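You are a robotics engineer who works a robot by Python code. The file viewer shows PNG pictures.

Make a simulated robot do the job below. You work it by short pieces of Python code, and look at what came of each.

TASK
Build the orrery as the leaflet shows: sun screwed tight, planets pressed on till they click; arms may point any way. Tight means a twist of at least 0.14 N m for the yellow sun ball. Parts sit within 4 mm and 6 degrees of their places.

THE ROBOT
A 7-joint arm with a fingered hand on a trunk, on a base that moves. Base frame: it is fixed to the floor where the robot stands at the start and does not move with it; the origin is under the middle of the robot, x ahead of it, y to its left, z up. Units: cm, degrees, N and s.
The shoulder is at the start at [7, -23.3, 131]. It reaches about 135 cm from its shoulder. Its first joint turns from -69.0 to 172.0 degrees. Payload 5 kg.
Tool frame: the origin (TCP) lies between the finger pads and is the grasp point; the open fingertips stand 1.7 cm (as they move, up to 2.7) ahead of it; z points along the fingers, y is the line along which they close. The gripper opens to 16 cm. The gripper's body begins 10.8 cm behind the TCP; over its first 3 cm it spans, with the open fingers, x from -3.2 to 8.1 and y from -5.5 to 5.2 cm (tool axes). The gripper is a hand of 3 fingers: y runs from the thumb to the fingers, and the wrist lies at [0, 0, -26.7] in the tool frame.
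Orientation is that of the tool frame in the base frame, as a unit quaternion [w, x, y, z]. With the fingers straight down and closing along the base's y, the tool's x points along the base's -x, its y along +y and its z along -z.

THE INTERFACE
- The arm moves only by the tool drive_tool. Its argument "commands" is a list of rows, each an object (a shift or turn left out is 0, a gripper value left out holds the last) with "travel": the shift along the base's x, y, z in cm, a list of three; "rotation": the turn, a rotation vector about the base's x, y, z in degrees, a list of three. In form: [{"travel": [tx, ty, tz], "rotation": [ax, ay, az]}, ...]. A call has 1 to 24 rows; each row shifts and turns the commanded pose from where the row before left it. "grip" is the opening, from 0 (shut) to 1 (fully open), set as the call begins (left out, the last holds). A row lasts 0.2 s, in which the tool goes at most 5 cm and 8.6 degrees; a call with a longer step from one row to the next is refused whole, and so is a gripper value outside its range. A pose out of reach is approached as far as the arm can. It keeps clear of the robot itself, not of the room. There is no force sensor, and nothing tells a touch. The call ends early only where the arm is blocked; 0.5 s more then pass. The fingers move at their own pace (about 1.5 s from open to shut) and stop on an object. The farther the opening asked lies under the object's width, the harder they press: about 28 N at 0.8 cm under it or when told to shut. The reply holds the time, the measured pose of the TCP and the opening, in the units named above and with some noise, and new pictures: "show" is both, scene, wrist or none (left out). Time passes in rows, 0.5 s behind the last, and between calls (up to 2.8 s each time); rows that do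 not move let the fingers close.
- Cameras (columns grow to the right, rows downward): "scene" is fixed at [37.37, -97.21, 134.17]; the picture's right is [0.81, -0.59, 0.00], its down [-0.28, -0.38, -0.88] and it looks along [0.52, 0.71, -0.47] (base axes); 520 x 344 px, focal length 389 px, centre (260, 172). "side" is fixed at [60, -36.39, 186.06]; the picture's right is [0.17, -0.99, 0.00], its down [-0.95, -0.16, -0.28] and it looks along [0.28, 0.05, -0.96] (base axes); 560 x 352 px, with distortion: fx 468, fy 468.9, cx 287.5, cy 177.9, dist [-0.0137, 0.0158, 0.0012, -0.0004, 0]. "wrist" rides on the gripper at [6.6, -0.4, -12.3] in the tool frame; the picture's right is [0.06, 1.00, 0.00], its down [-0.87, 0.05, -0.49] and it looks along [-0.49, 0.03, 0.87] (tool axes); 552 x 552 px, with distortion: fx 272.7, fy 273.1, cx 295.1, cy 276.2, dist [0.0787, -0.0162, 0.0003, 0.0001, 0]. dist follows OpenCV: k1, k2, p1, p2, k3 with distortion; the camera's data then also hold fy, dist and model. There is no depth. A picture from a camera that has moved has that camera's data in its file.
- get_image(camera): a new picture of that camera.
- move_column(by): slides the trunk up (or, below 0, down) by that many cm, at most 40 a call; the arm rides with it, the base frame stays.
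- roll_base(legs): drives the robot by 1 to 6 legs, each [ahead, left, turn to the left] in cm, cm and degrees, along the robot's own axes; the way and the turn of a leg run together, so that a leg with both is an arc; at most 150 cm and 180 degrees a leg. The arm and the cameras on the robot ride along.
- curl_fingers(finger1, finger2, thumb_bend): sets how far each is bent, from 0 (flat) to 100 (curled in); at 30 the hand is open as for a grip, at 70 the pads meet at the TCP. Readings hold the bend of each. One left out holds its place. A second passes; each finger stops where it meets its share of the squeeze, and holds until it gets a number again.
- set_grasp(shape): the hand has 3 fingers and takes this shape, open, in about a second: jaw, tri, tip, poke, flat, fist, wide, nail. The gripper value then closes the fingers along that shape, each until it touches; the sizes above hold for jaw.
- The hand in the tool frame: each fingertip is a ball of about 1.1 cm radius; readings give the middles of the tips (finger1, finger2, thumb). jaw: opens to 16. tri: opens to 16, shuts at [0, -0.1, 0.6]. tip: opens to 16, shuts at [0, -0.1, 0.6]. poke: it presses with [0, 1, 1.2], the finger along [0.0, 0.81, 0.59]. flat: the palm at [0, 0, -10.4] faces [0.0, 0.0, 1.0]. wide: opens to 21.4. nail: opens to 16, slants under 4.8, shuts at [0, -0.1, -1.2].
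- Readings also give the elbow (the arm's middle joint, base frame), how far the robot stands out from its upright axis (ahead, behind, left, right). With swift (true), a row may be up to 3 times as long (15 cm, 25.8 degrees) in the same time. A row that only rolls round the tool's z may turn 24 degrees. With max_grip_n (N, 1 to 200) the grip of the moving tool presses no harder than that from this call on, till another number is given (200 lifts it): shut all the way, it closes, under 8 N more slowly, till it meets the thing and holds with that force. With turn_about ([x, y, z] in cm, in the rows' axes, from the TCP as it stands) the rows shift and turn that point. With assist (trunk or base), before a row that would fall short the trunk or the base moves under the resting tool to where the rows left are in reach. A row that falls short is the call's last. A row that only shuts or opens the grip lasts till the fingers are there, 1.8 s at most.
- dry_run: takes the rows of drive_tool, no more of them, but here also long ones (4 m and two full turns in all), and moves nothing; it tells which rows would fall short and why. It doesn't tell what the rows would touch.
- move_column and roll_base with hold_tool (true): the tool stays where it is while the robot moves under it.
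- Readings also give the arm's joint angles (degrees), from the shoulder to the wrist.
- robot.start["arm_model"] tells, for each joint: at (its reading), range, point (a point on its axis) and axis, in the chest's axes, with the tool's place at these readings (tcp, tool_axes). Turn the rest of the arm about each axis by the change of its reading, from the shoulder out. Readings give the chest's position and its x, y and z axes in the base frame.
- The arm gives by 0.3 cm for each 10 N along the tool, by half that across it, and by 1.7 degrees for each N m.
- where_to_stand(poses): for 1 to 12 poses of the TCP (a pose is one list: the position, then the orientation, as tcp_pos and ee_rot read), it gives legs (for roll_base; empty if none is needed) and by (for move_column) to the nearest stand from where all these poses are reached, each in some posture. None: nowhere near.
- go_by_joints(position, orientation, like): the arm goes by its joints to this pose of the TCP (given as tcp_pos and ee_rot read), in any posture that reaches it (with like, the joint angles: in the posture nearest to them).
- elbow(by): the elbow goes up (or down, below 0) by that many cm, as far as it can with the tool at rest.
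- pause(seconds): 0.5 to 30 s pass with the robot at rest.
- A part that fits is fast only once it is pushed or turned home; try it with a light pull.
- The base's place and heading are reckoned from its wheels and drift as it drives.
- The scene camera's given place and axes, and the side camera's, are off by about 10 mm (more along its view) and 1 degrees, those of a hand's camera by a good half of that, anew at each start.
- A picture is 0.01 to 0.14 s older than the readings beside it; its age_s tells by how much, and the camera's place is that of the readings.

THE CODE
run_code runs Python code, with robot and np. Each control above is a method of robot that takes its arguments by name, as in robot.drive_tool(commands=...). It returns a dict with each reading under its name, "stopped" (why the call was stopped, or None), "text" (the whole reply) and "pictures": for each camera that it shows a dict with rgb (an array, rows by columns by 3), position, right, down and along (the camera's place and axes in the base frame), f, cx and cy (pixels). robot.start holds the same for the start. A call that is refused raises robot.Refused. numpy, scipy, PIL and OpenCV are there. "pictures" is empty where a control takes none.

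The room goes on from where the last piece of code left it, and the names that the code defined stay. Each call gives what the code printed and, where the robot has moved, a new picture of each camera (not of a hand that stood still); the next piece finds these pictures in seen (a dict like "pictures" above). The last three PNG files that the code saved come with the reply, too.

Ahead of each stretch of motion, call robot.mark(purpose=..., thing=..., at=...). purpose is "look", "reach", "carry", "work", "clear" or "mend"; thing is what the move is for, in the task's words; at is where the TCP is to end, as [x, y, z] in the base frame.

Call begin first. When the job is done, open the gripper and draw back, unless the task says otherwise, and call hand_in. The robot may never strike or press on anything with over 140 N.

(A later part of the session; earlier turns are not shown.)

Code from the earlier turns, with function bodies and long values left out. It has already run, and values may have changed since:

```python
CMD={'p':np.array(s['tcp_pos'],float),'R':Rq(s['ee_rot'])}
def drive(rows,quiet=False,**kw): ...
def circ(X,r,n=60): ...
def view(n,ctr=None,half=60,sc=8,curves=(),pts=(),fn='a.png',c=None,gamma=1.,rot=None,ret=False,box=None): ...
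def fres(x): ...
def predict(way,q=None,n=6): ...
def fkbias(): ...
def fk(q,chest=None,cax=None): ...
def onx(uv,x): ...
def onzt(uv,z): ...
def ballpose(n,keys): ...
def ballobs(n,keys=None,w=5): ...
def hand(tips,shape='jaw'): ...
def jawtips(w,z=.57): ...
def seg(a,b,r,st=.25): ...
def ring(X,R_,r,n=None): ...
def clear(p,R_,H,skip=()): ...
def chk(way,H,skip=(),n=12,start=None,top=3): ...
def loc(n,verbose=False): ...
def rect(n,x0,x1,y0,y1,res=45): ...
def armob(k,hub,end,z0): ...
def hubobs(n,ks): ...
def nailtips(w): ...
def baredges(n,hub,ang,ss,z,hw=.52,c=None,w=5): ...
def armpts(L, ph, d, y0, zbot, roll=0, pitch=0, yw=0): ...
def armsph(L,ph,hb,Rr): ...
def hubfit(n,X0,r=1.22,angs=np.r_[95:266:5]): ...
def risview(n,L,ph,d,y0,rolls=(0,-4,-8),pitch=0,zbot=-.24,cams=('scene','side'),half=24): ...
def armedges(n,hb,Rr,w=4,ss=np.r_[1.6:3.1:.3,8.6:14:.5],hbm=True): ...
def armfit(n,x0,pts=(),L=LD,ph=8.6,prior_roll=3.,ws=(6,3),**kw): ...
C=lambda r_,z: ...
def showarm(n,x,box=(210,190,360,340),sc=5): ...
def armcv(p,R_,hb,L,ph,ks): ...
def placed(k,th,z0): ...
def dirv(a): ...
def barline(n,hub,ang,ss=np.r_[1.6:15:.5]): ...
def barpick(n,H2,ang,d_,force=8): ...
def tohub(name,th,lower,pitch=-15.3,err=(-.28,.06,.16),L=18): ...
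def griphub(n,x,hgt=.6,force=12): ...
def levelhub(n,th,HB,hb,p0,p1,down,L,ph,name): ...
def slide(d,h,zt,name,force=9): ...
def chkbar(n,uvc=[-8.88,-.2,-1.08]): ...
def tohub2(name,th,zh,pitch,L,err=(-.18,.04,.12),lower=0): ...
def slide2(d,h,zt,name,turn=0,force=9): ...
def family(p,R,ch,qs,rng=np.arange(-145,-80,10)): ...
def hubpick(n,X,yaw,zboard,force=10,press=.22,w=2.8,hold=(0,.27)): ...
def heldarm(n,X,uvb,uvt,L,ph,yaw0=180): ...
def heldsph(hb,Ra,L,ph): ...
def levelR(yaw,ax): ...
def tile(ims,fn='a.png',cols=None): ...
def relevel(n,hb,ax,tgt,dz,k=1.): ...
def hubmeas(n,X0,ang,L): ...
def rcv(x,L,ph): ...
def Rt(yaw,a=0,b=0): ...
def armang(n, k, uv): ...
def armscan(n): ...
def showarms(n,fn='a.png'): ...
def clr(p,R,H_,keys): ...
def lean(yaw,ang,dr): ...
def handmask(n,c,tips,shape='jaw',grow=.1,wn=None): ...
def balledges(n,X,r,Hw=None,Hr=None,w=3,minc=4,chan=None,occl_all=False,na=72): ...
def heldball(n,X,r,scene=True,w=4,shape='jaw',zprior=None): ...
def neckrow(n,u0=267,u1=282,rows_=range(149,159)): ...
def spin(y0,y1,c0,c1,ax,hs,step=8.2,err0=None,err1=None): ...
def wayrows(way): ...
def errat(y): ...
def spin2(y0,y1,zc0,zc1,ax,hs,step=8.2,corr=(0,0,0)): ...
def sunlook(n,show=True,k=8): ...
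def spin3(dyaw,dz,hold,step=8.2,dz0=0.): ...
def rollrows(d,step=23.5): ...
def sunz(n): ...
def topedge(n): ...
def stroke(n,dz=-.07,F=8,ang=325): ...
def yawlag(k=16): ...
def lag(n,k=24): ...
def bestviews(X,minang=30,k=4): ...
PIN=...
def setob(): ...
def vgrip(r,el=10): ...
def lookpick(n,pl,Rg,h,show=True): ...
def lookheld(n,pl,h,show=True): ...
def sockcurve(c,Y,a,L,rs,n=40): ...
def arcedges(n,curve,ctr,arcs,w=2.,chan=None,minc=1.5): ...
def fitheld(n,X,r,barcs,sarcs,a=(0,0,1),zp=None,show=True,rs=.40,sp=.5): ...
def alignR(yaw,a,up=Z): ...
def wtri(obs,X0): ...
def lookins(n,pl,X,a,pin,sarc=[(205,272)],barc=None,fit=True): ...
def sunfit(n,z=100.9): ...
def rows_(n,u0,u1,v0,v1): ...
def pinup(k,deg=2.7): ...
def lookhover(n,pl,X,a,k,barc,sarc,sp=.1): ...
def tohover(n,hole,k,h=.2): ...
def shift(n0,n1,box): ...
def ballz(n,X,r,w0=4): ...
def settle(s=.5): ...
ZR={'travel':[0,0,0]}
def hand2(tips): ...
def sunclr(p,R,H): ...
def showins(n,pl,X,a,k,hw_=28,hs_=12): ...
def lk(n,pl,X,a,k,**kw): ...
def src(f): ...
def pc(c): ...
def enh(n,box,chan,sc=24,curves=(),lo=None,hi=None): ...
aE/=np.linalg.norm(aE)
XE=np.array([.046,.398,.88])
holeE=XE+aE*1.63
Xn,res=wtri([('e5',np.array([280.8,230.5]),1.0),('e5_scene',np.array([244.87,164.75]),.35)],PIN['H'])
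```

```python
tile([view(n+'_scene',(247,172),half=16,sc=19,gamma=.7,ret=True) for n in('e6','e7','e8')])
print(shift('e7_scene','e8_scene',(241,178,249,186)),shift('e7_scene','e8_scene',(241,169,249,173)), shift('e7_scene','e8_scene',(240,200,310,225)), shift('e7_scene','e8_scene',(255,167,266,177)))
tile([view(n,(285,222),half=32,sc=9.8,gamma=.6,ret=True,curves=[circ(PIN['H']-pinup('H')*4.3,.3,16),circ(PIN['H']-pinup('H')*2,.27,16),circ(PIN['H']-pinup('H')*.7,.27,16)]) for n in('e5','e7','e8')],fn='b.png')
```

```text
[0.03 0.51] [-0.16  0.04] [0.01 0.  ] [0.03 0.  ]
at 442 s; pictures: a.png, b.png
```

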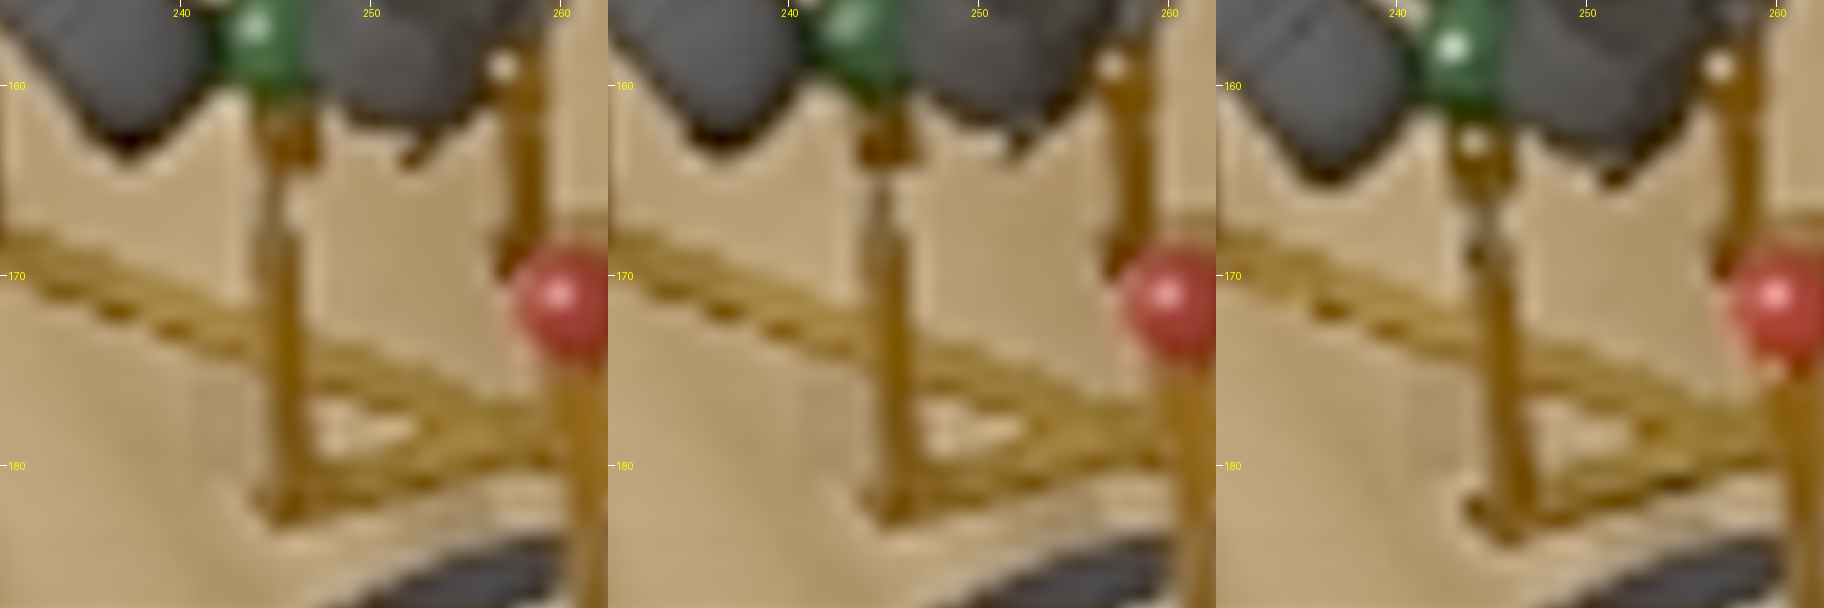

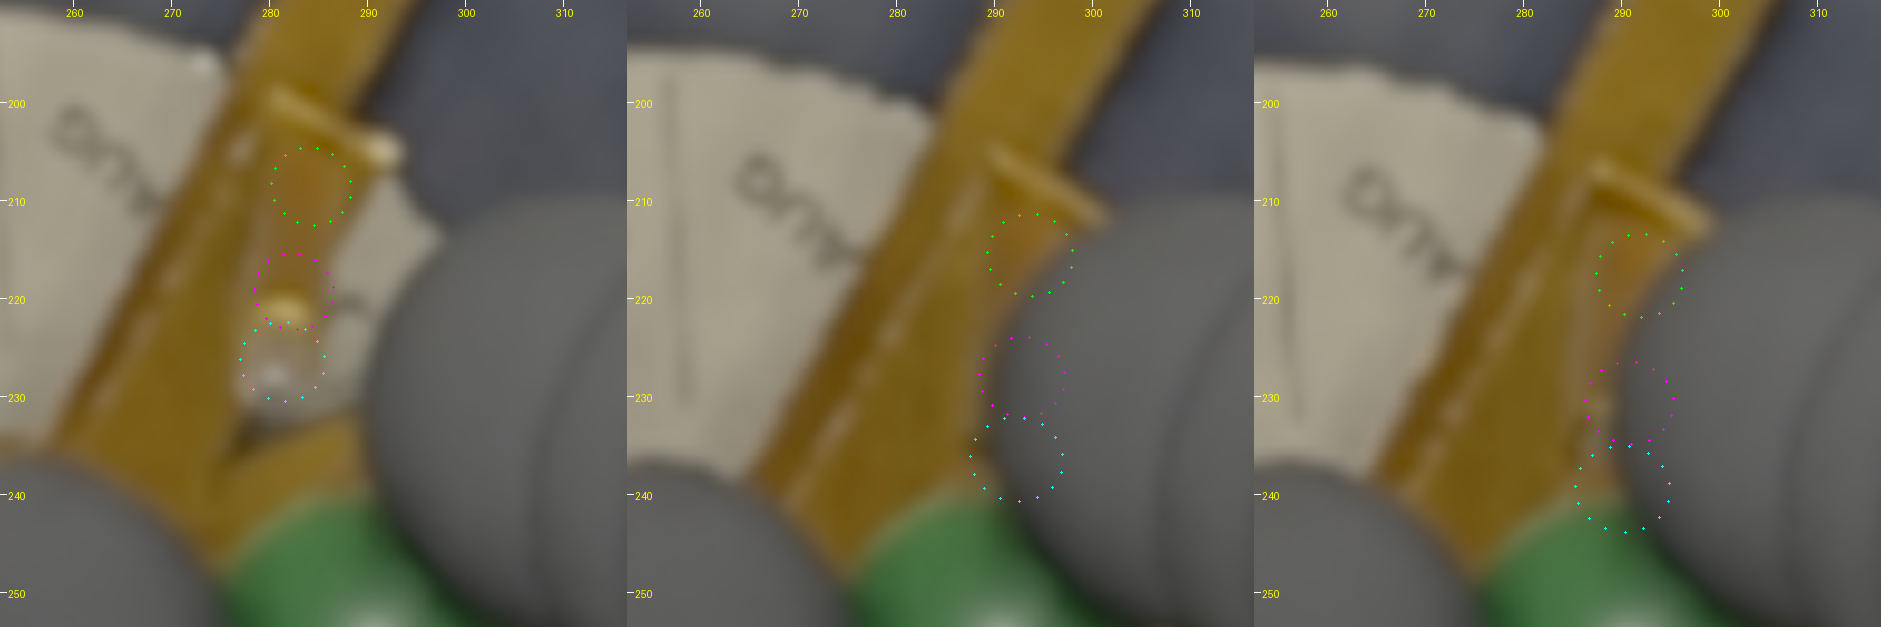

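```python
drive([{'travel':[-.04,-.065,.04]},{'travel':[-.04,-.065,0]},ZR,ZR],quiet=True)
d=lk('e9','ear',XE,aE,'H')
print('arm',shift('e7_scene','e9_scene',(241,178,249,186)),'ball',shift('e7','e9',(280,248,300,270)))
tile([view(n+'_scene',(247,172),half=16,sc=19,gamma=.7,ret=True) for n in('e7','e8','e9')],fn='b.png')
```

```text
e9 feats 50 1 tool [ 79.67 -32.67 100.38] -cmd [0.04 0.21 0.36] rot-cmd [ 0.14 -0.18  0.19]
model pin wrist [290.88 246.46] scene [244.8  164.78] hole scene [244.74 165.95] pin-hole [0.056 0.044 0.254]
arm [0.14 0.89] ball [0.06 0.39]
at 443 s; pictures: scene, wrist, side, a.png, b.png
```

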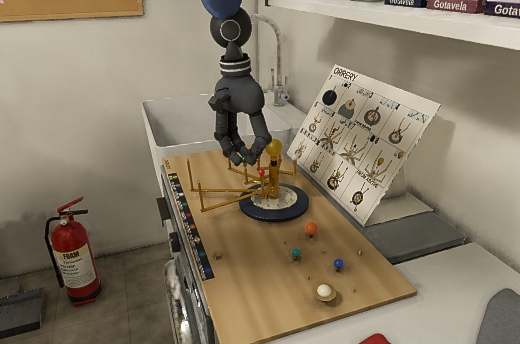

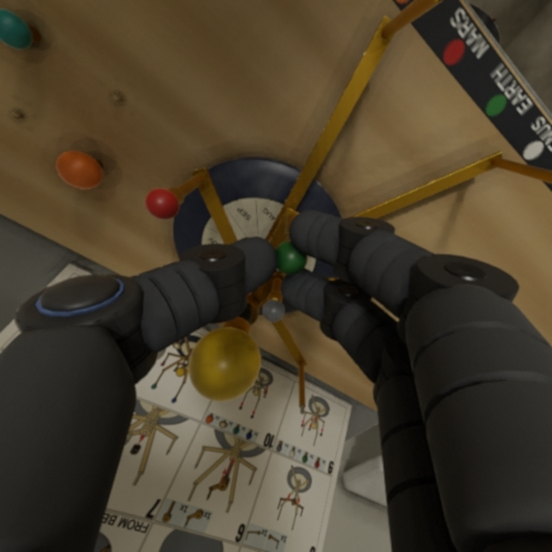

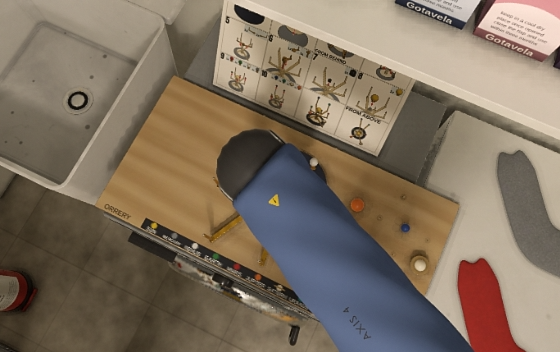

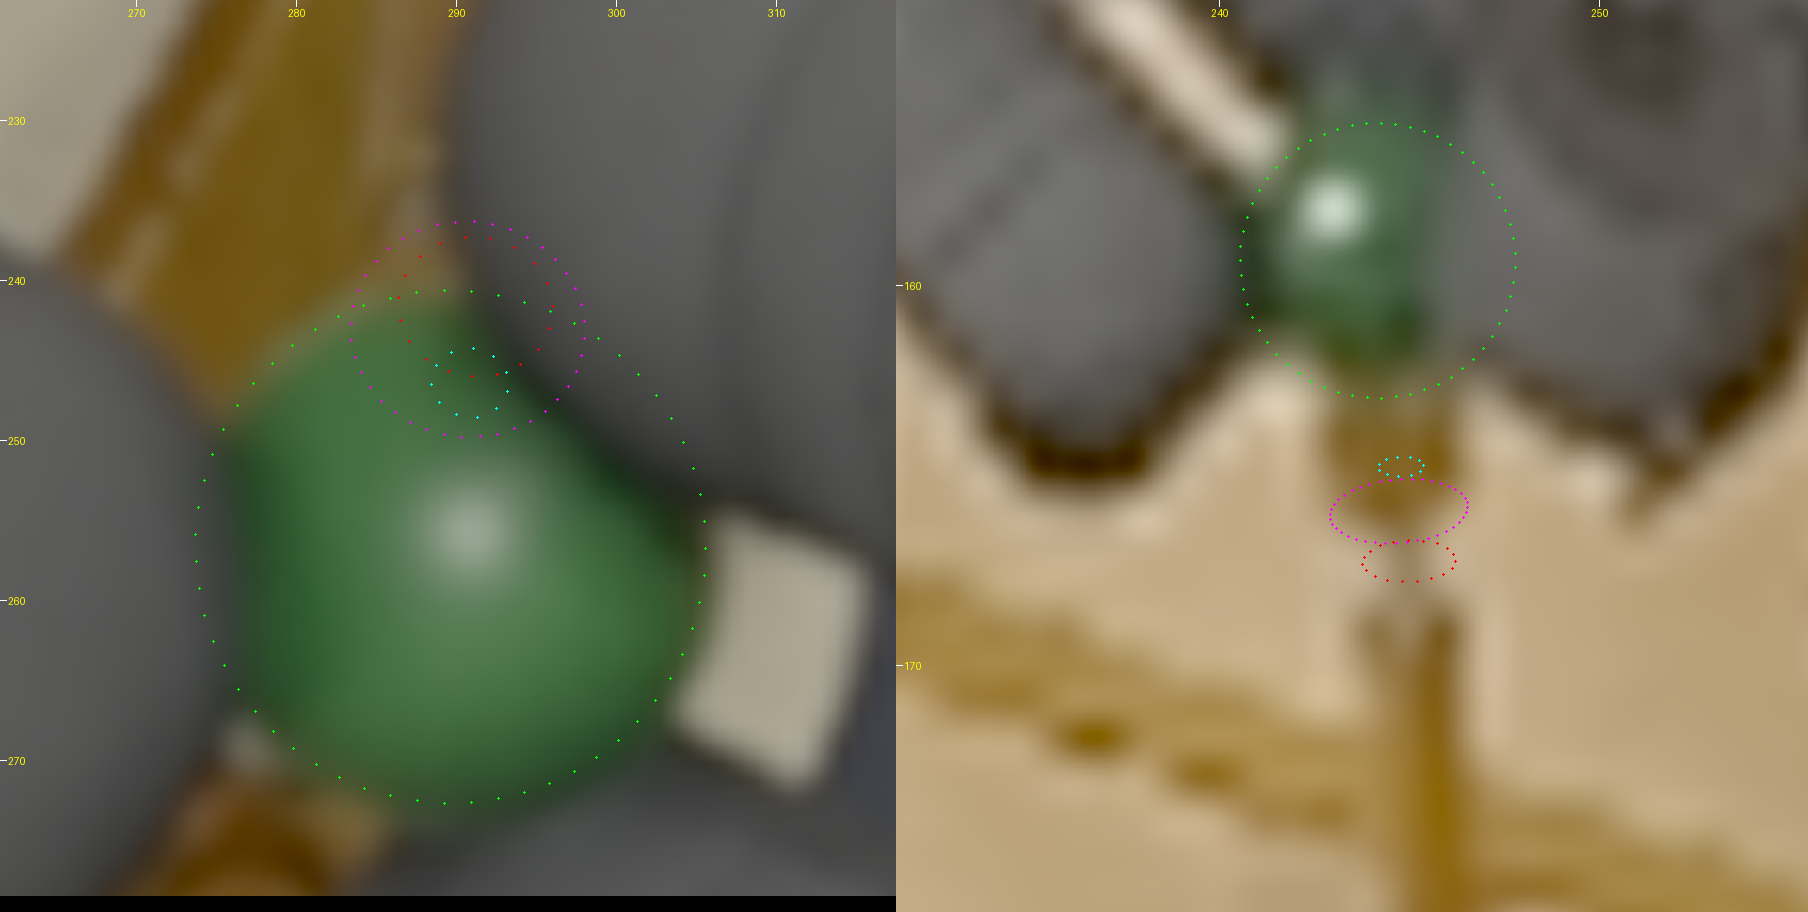

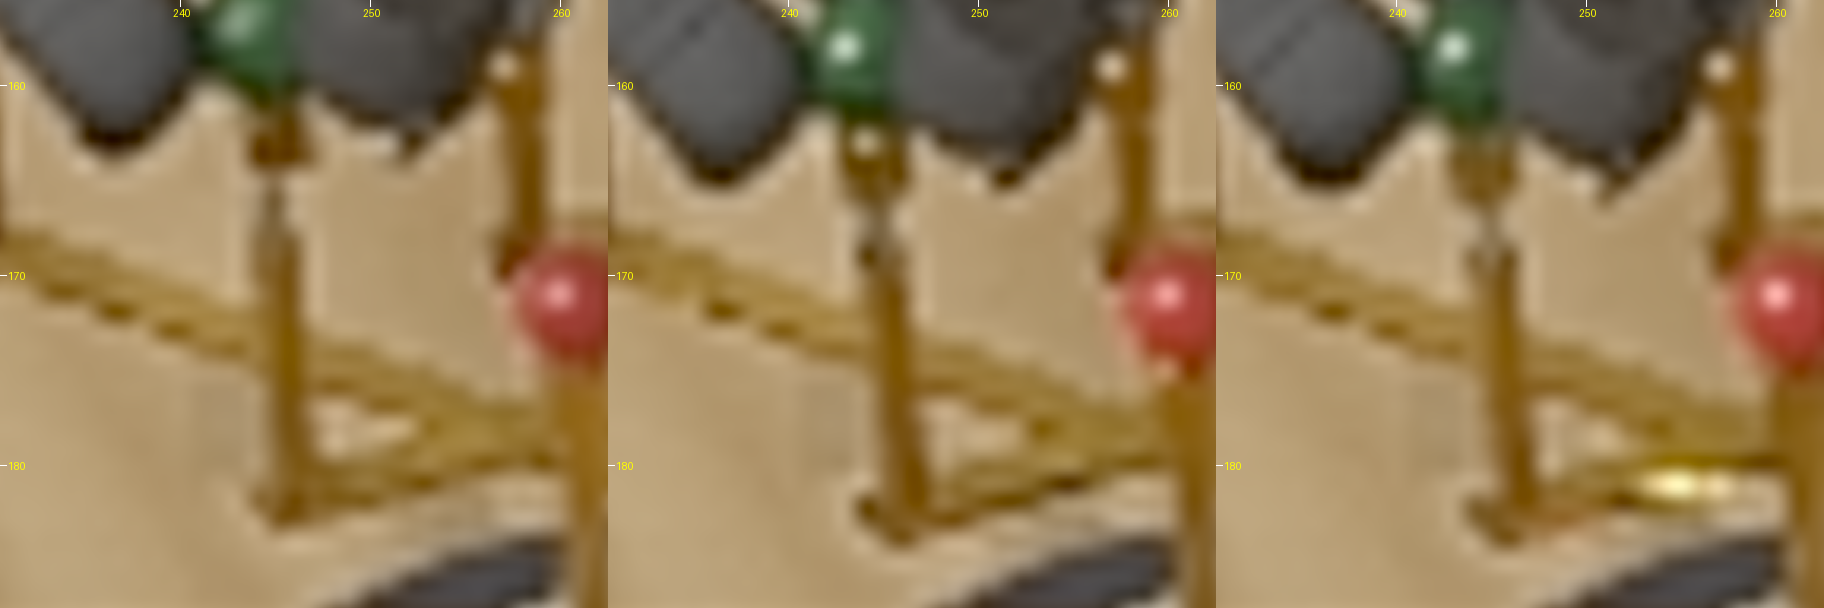

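```python
robot.mark(purpose='mend',thing="seat Earth's socket over its pin",at=[float(x) for x in CMD['p']+[0,0,.45]])
drive([{'travel':[.02,0,.25]},{'travel':[.0,0,.25]},ZR,ZR],quiet=True)
d=lk('e10','ear',XE,aE,'H')
print('arm',shift('e7_scene','e10_scene',(241,178,249,186)),'ball',shift('e7','e10',(280,248,300,270)))
tile([view(n,(288,226),half=26,sc=12,gamma=.6,ret=True,curves=[circ(PIN['H']-pinup('H')*4.3,.3,16),circ(PIN['H']-pinup('H')*2,.3,16),circ(PIN['H']-pinup('H')*.7,.3,16)]) for n in('e7','e9','e10')],fn='b.png')
```

```text
e10 feats 50 2 tool [ 79.71 -32.63 100.84] -cmd [0.05 0.26 0.31] rot-cmd [ 0.11 -0.1   0.19]
model pin wrist [290.82 241.9 ] scene [244.8  164.78] hole scene [244.68 163.99] pin-hole [ 0.025  0.003 -0.203]
arm [0.04 0.27] ball [0.21 0.25]
at 444 s; pictures: scene, wrist, side, a.png, b.png
```

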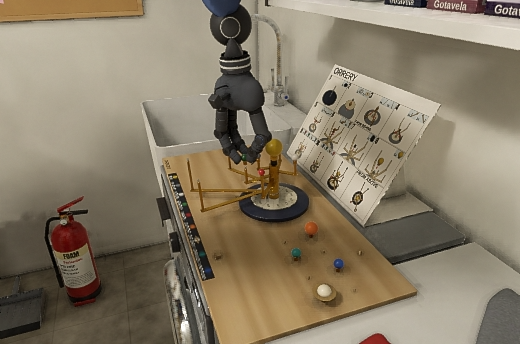

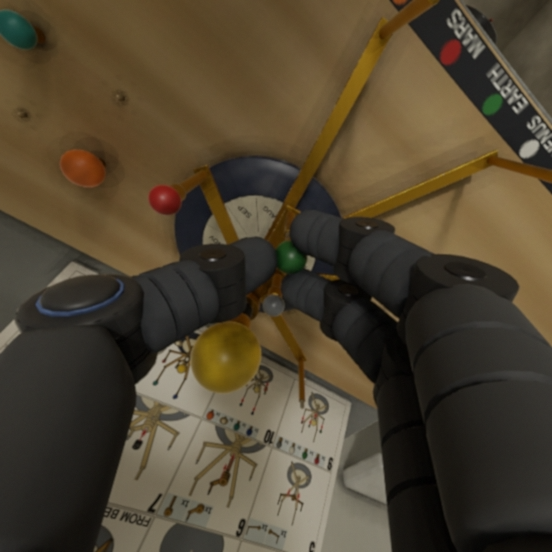

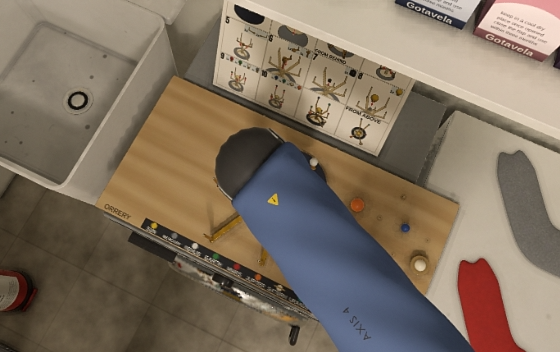

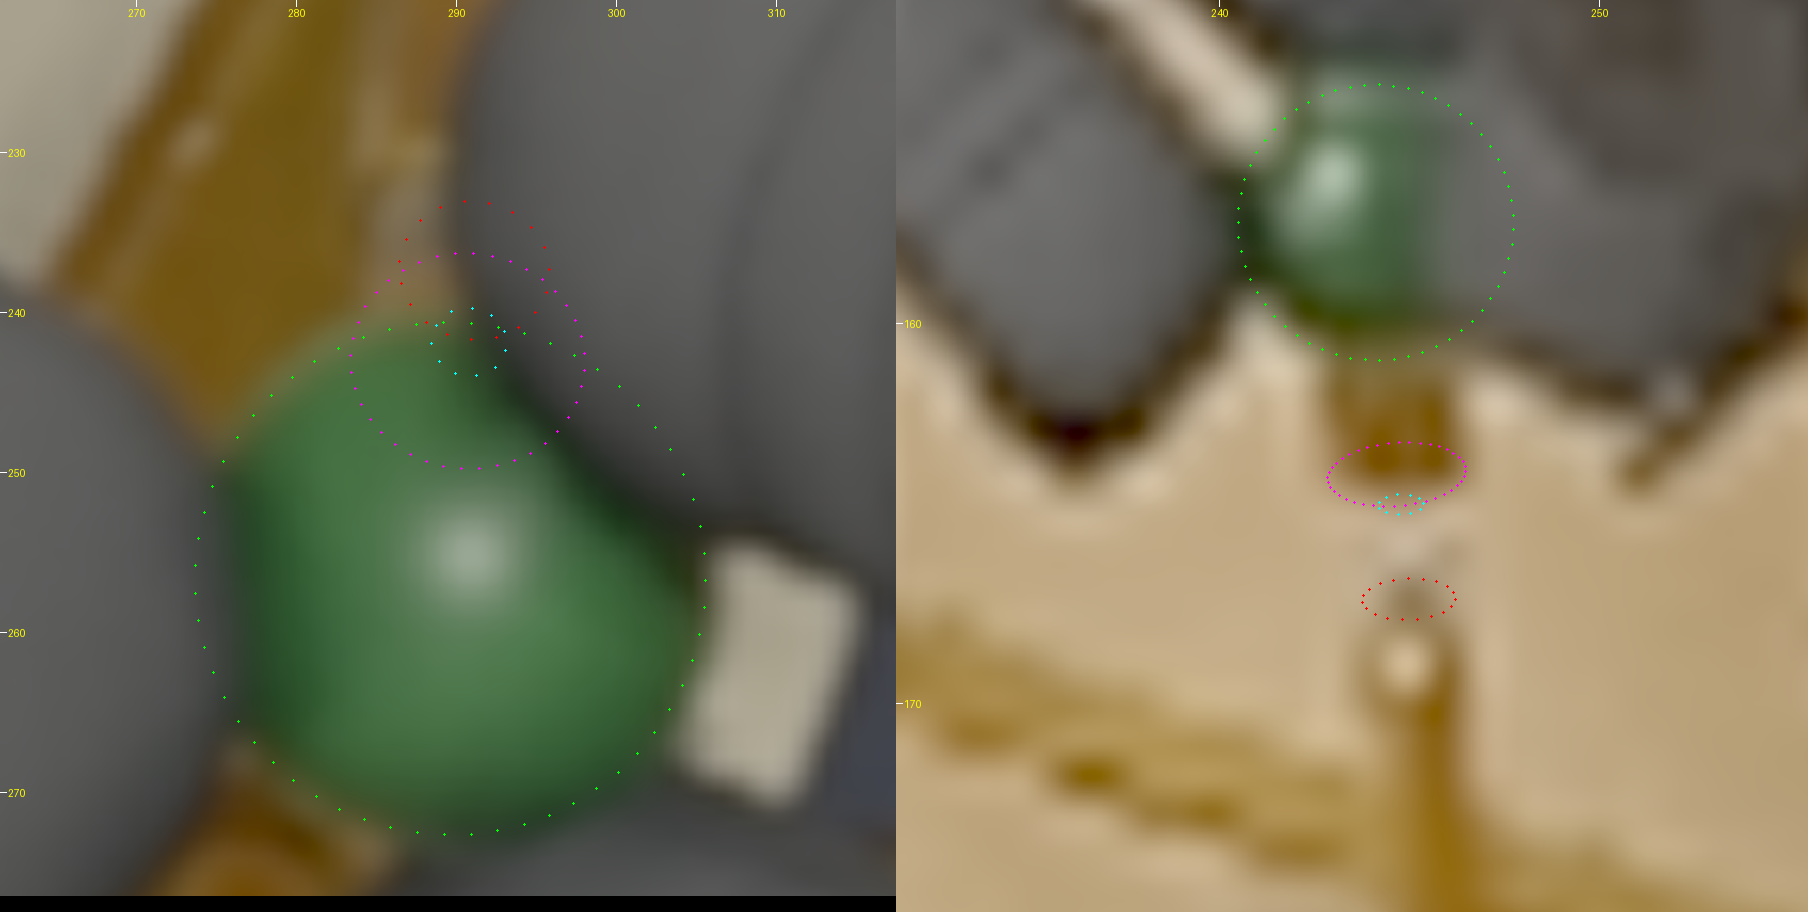

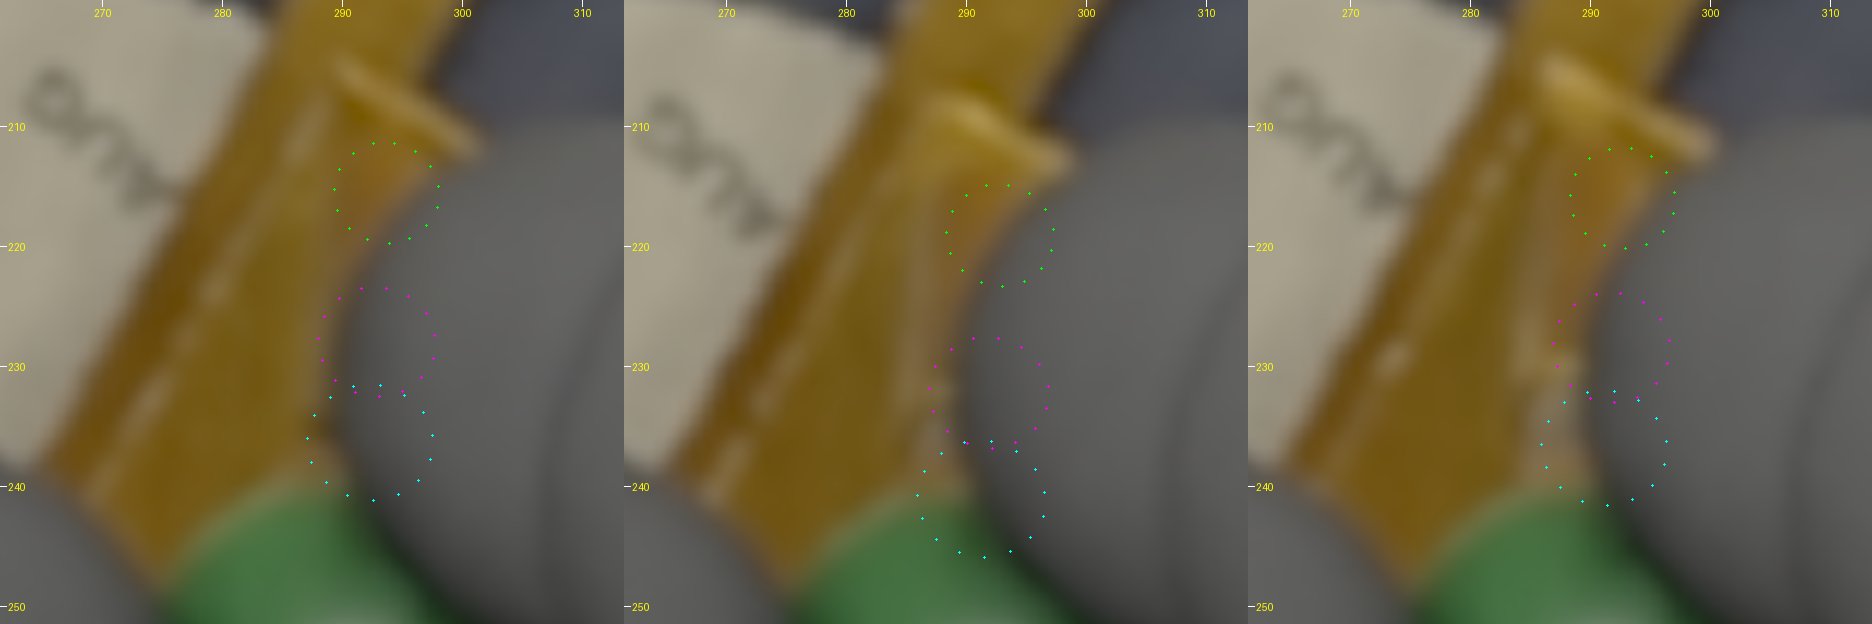

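```python
PIN['H']=np.array([79.69,-32.43,98.07])
drive([{'travel':[-.01,-.14,-.05]},ZR,ZR],quiet=True)
d=lk('e11','ear',XE,aE,'H')
tile([view(n,(288,226),half=26,sc=12,gamma=.6,ret=True,curves=[circ(PIN['H']-pinup('H')*4.3,.32,16),circ(PIN['H']-pinup('H')*2,.32,16),circ(PIN['H']-pinup('H')*.7,.32,16)]) for n in('e10','e11')],fn='b.png')
```

```text
e11 feats 51 1 tool [ 79.68 -32.78 100.64] -cmd [0.03 0.25 0.16] rot-cmd [ 0.11 -0.11  0.17]
model pin wrist [290.64 243.29] scene [245.08 165.23] hole scene [244.97 165.1 ] pin-hole [ 0.029  0.003 -0.043]
at 444 s; pictures: scene, wrist, side, a.png, b.png
```

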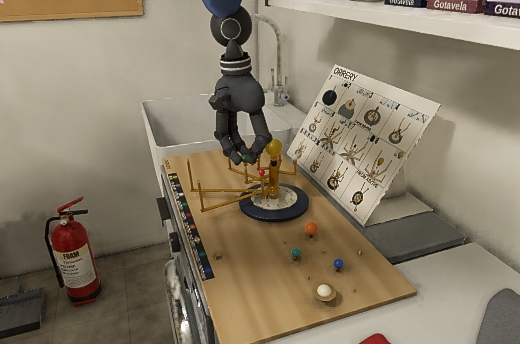

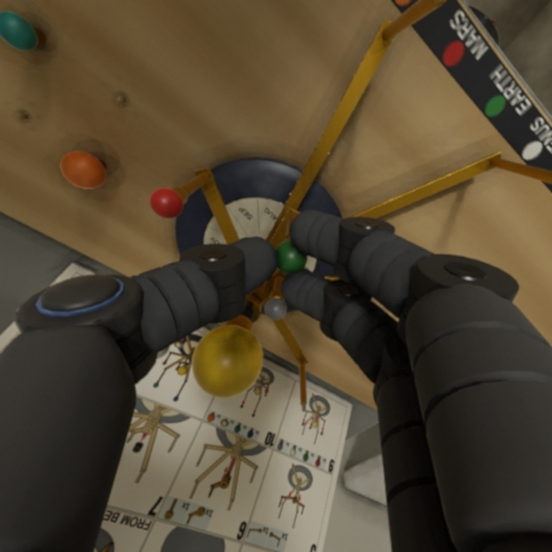

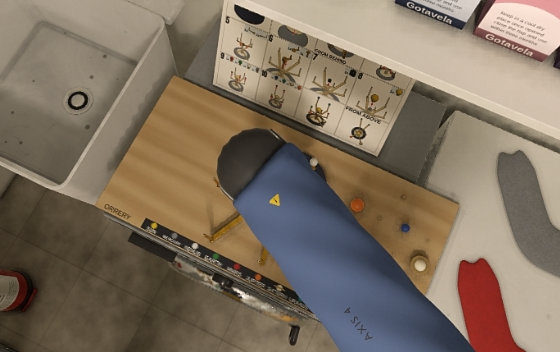

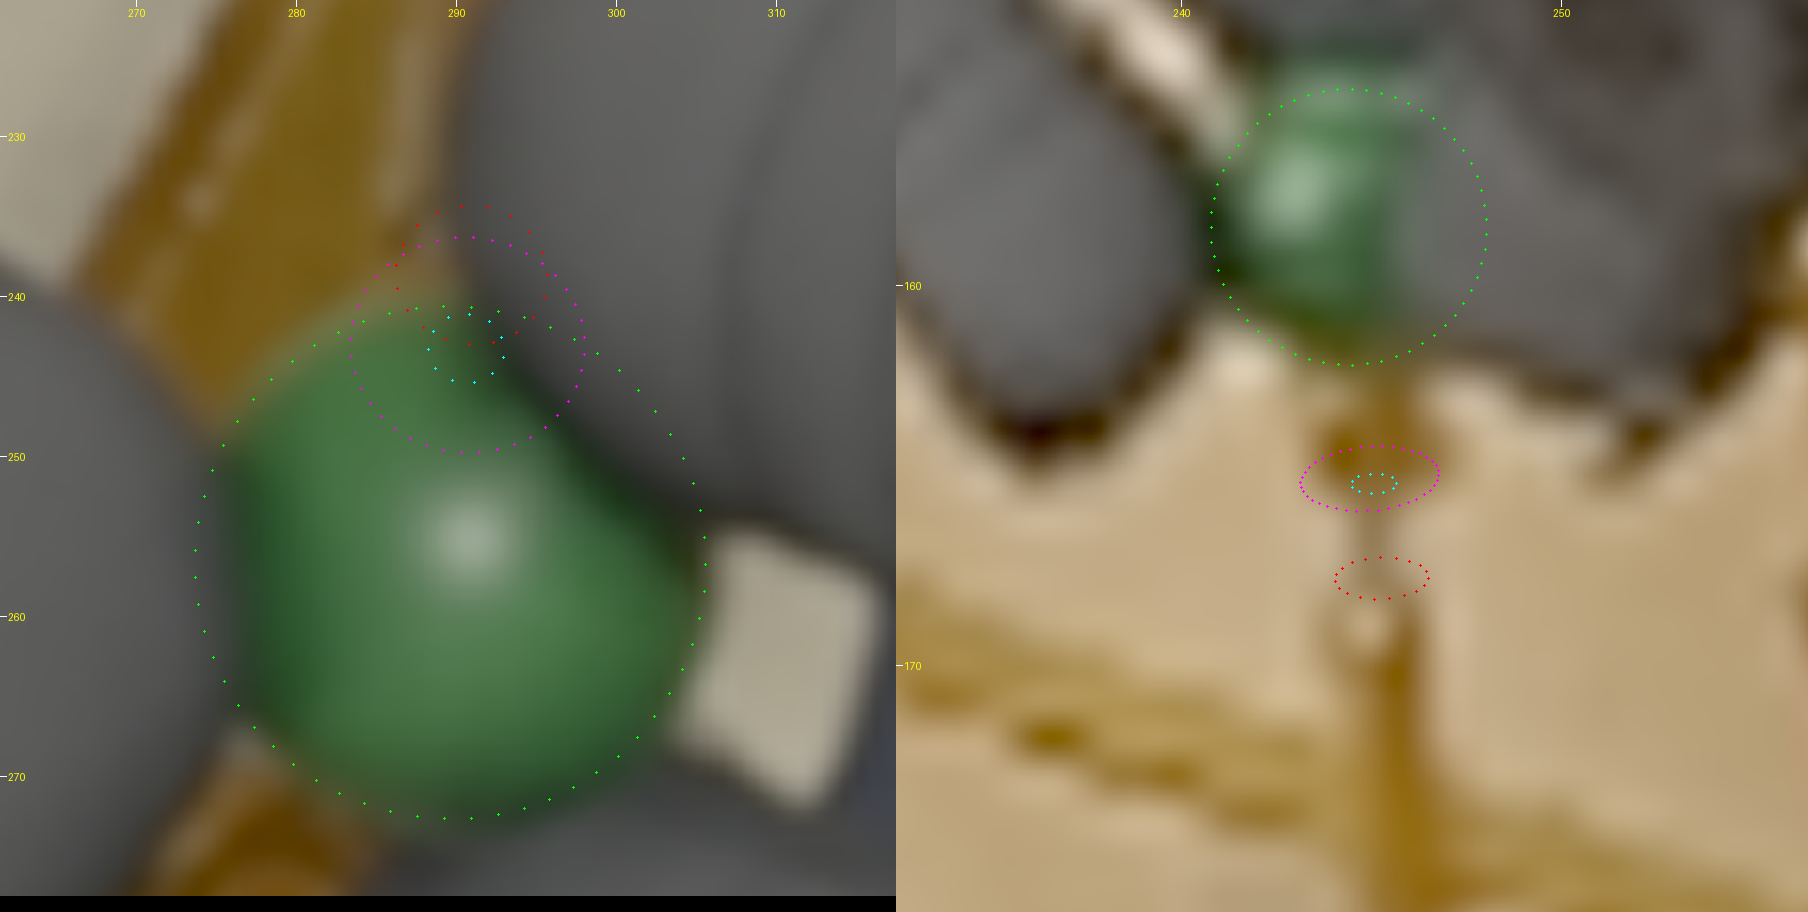

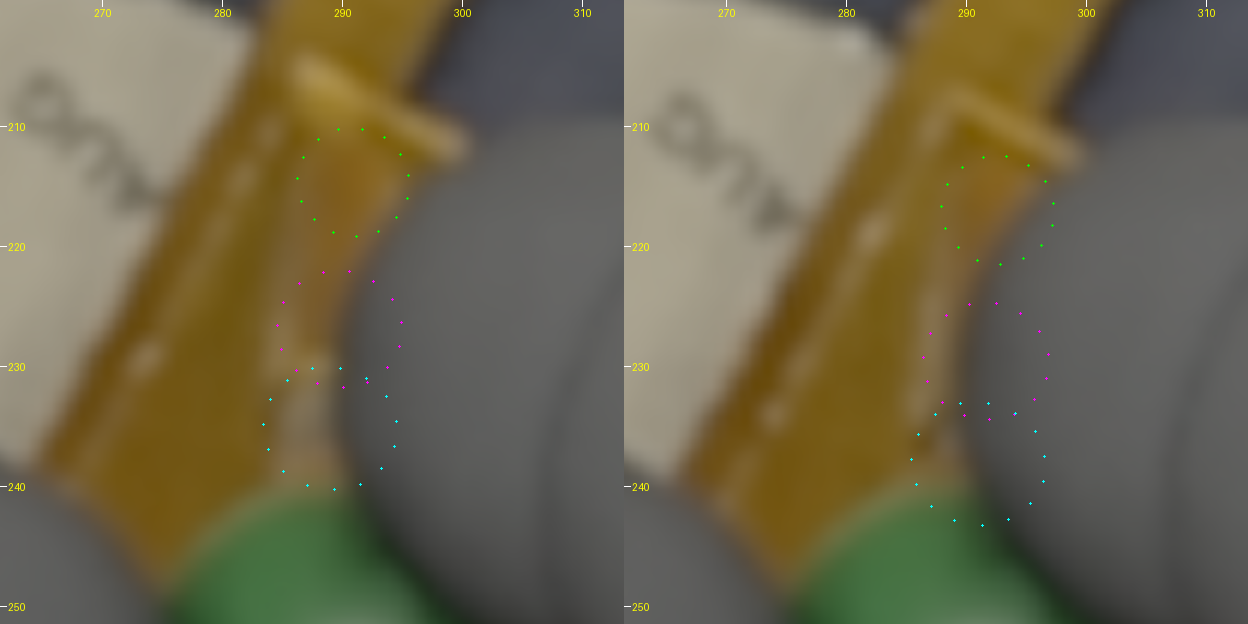

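```python
robot.mark(purpose='work',thing='press Earth onto its pin',at=[float(x) for x in CMD['p']+[0,0,-1.1]])
drive([{'travel':[-.02,-.035,-.05]},{'travel':[0,0,-.15]},{'travel':[0.005,0,-.15]},ZR,ZR],quiet=True)
d=lk('e12','ear',XE,aE,'H')
print('arm',shift('e10_scene','e12_scene',(241,178,249,186)),'ball',shift('e10','e12',(280,248,300,270)))
tile([view(n+'_scene',(247,172),half=16,sc=19,gamma=.7,ret=True) for n in('e10','e11','e12')],fn='b.png')
```

```text
e12 feats 51 1 tool [ 79.61 -32.82 100.38] -cmd [-0.02  0.24  0.25] rot-cmd [ 0.11 -0.11  0.17]
model pin wrist [290.63 246.73] scene [245.08 165.24] hole scene [244.85 166.3 ] pin-hole [0.096 0.043 0.215]
arm [0.   0.02] ball [ 0.02 -0.  ]
at 446 s; pictures: scene, wrist, side, a.png, b.png
```

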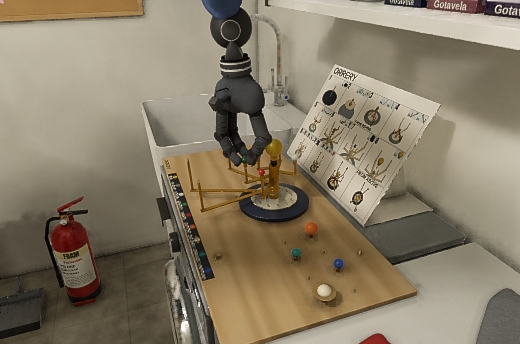

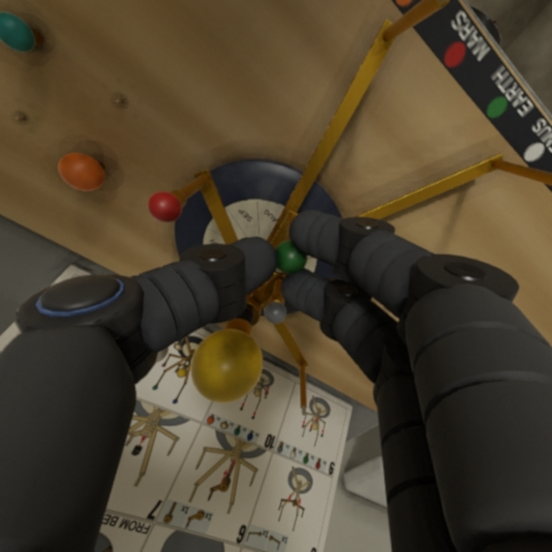

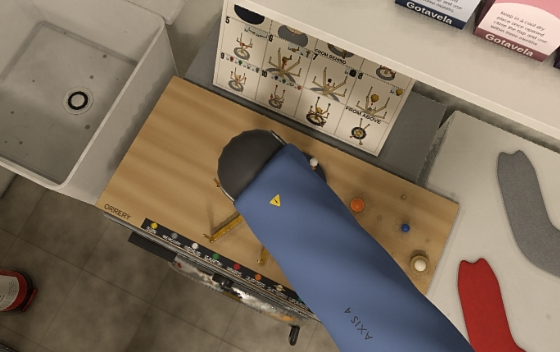

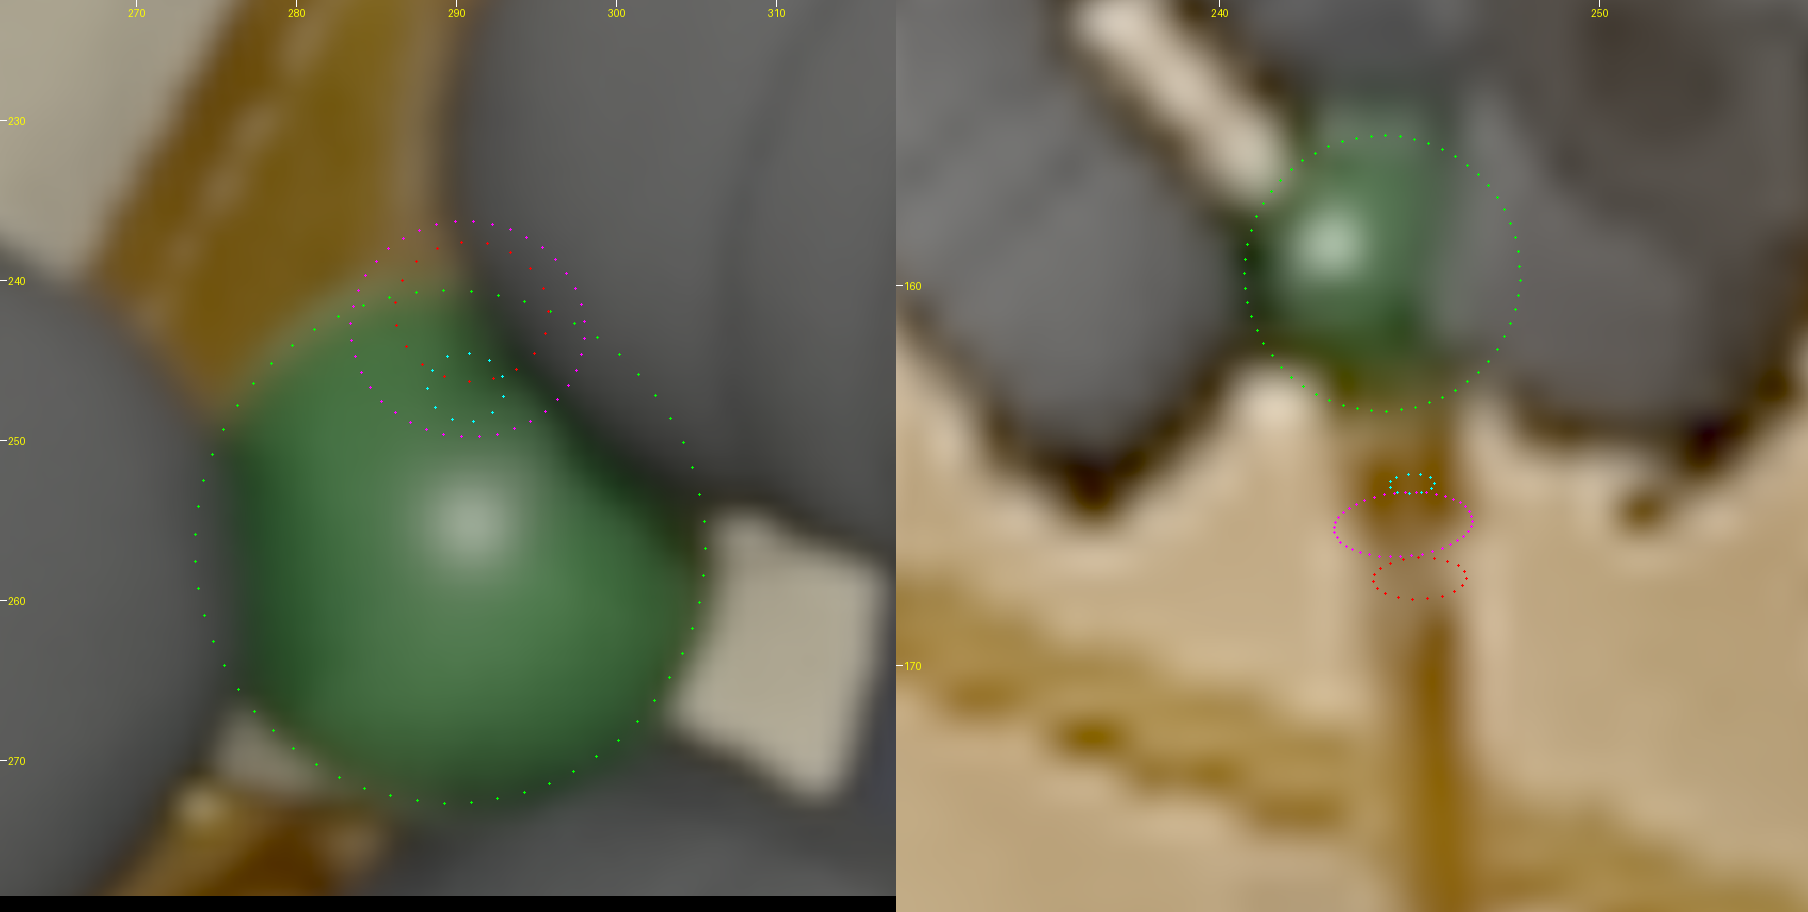

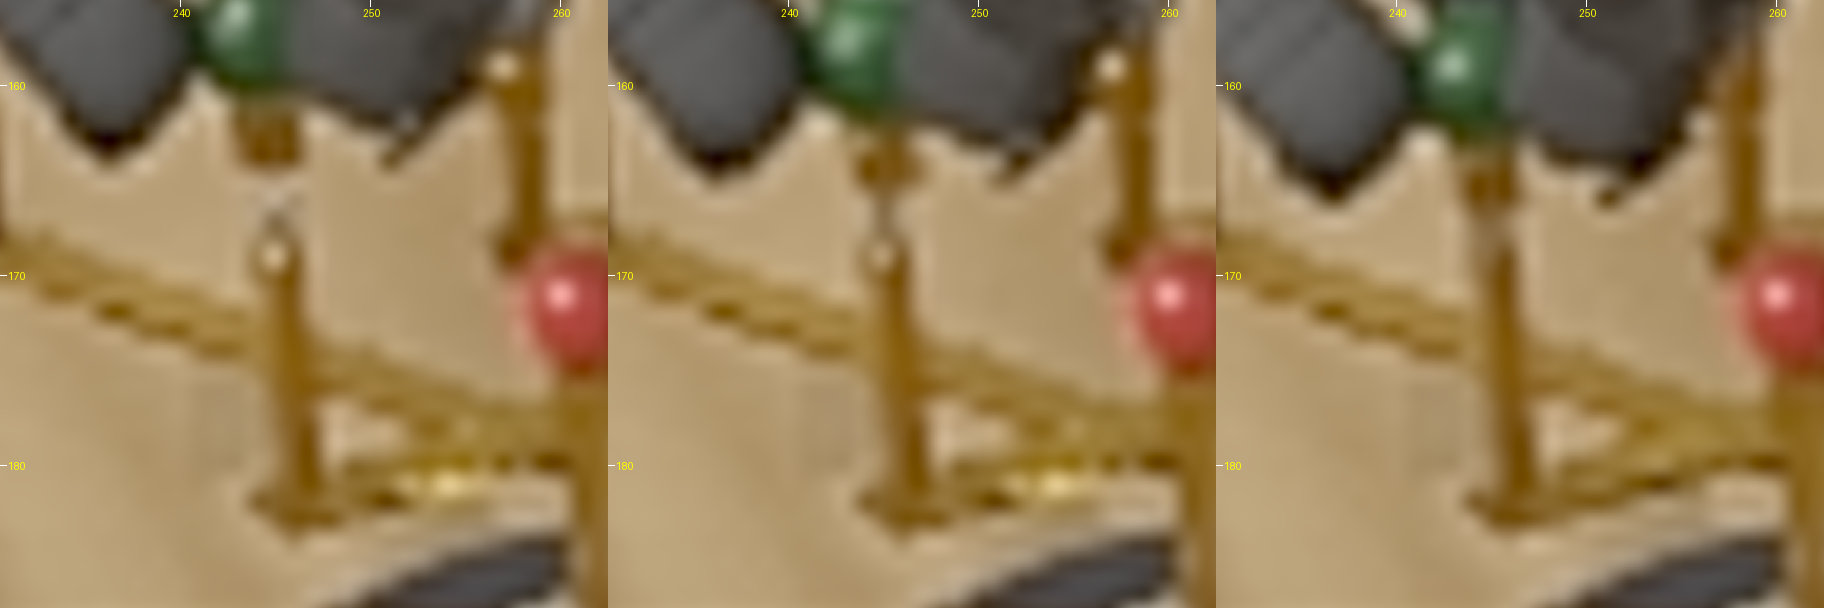

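```python
drive([{'travel':t} for t in([.02,.01,-.2],[.02,0,-.2],[-.07,.02,-.15],[-.08,.01,-.15],[-.02,0,-.12])]+[ZR,ZR],quiet=True)
d=lk('e13','ear',XE,aE,'H')
print('arm',shift('e10_scene','e13_scene',(241,178,249,186)),'ball',shift('e10','e13',(280,248,300,270)),'base',shift('e10_scene','e13_scene',(240,200,310,225)))
tile([view(n+'_scene',(247,172),half=16,sc=19,gamma=.7,ret=True) for n in('e12','e13')],fn='b.png')
```

```text
e13 feats 41 1 tool [ 79.54 -32.77  99.64] -cmd [0.04 0.25 0.33] rot-cmd [ 0.11 -0.14  0.16]
model pin wrist [288.58 254.07] scene [245.08 165.24] hole scene [244.59 169.32] pin-hole [ 0.162 -0.002  0.958]
arm [-0.03  0.34] ball [0.02 0.04] base [ 0.   -0.01]
at 447 s; pictures: scene, wrist, side, a.png, b.png
```

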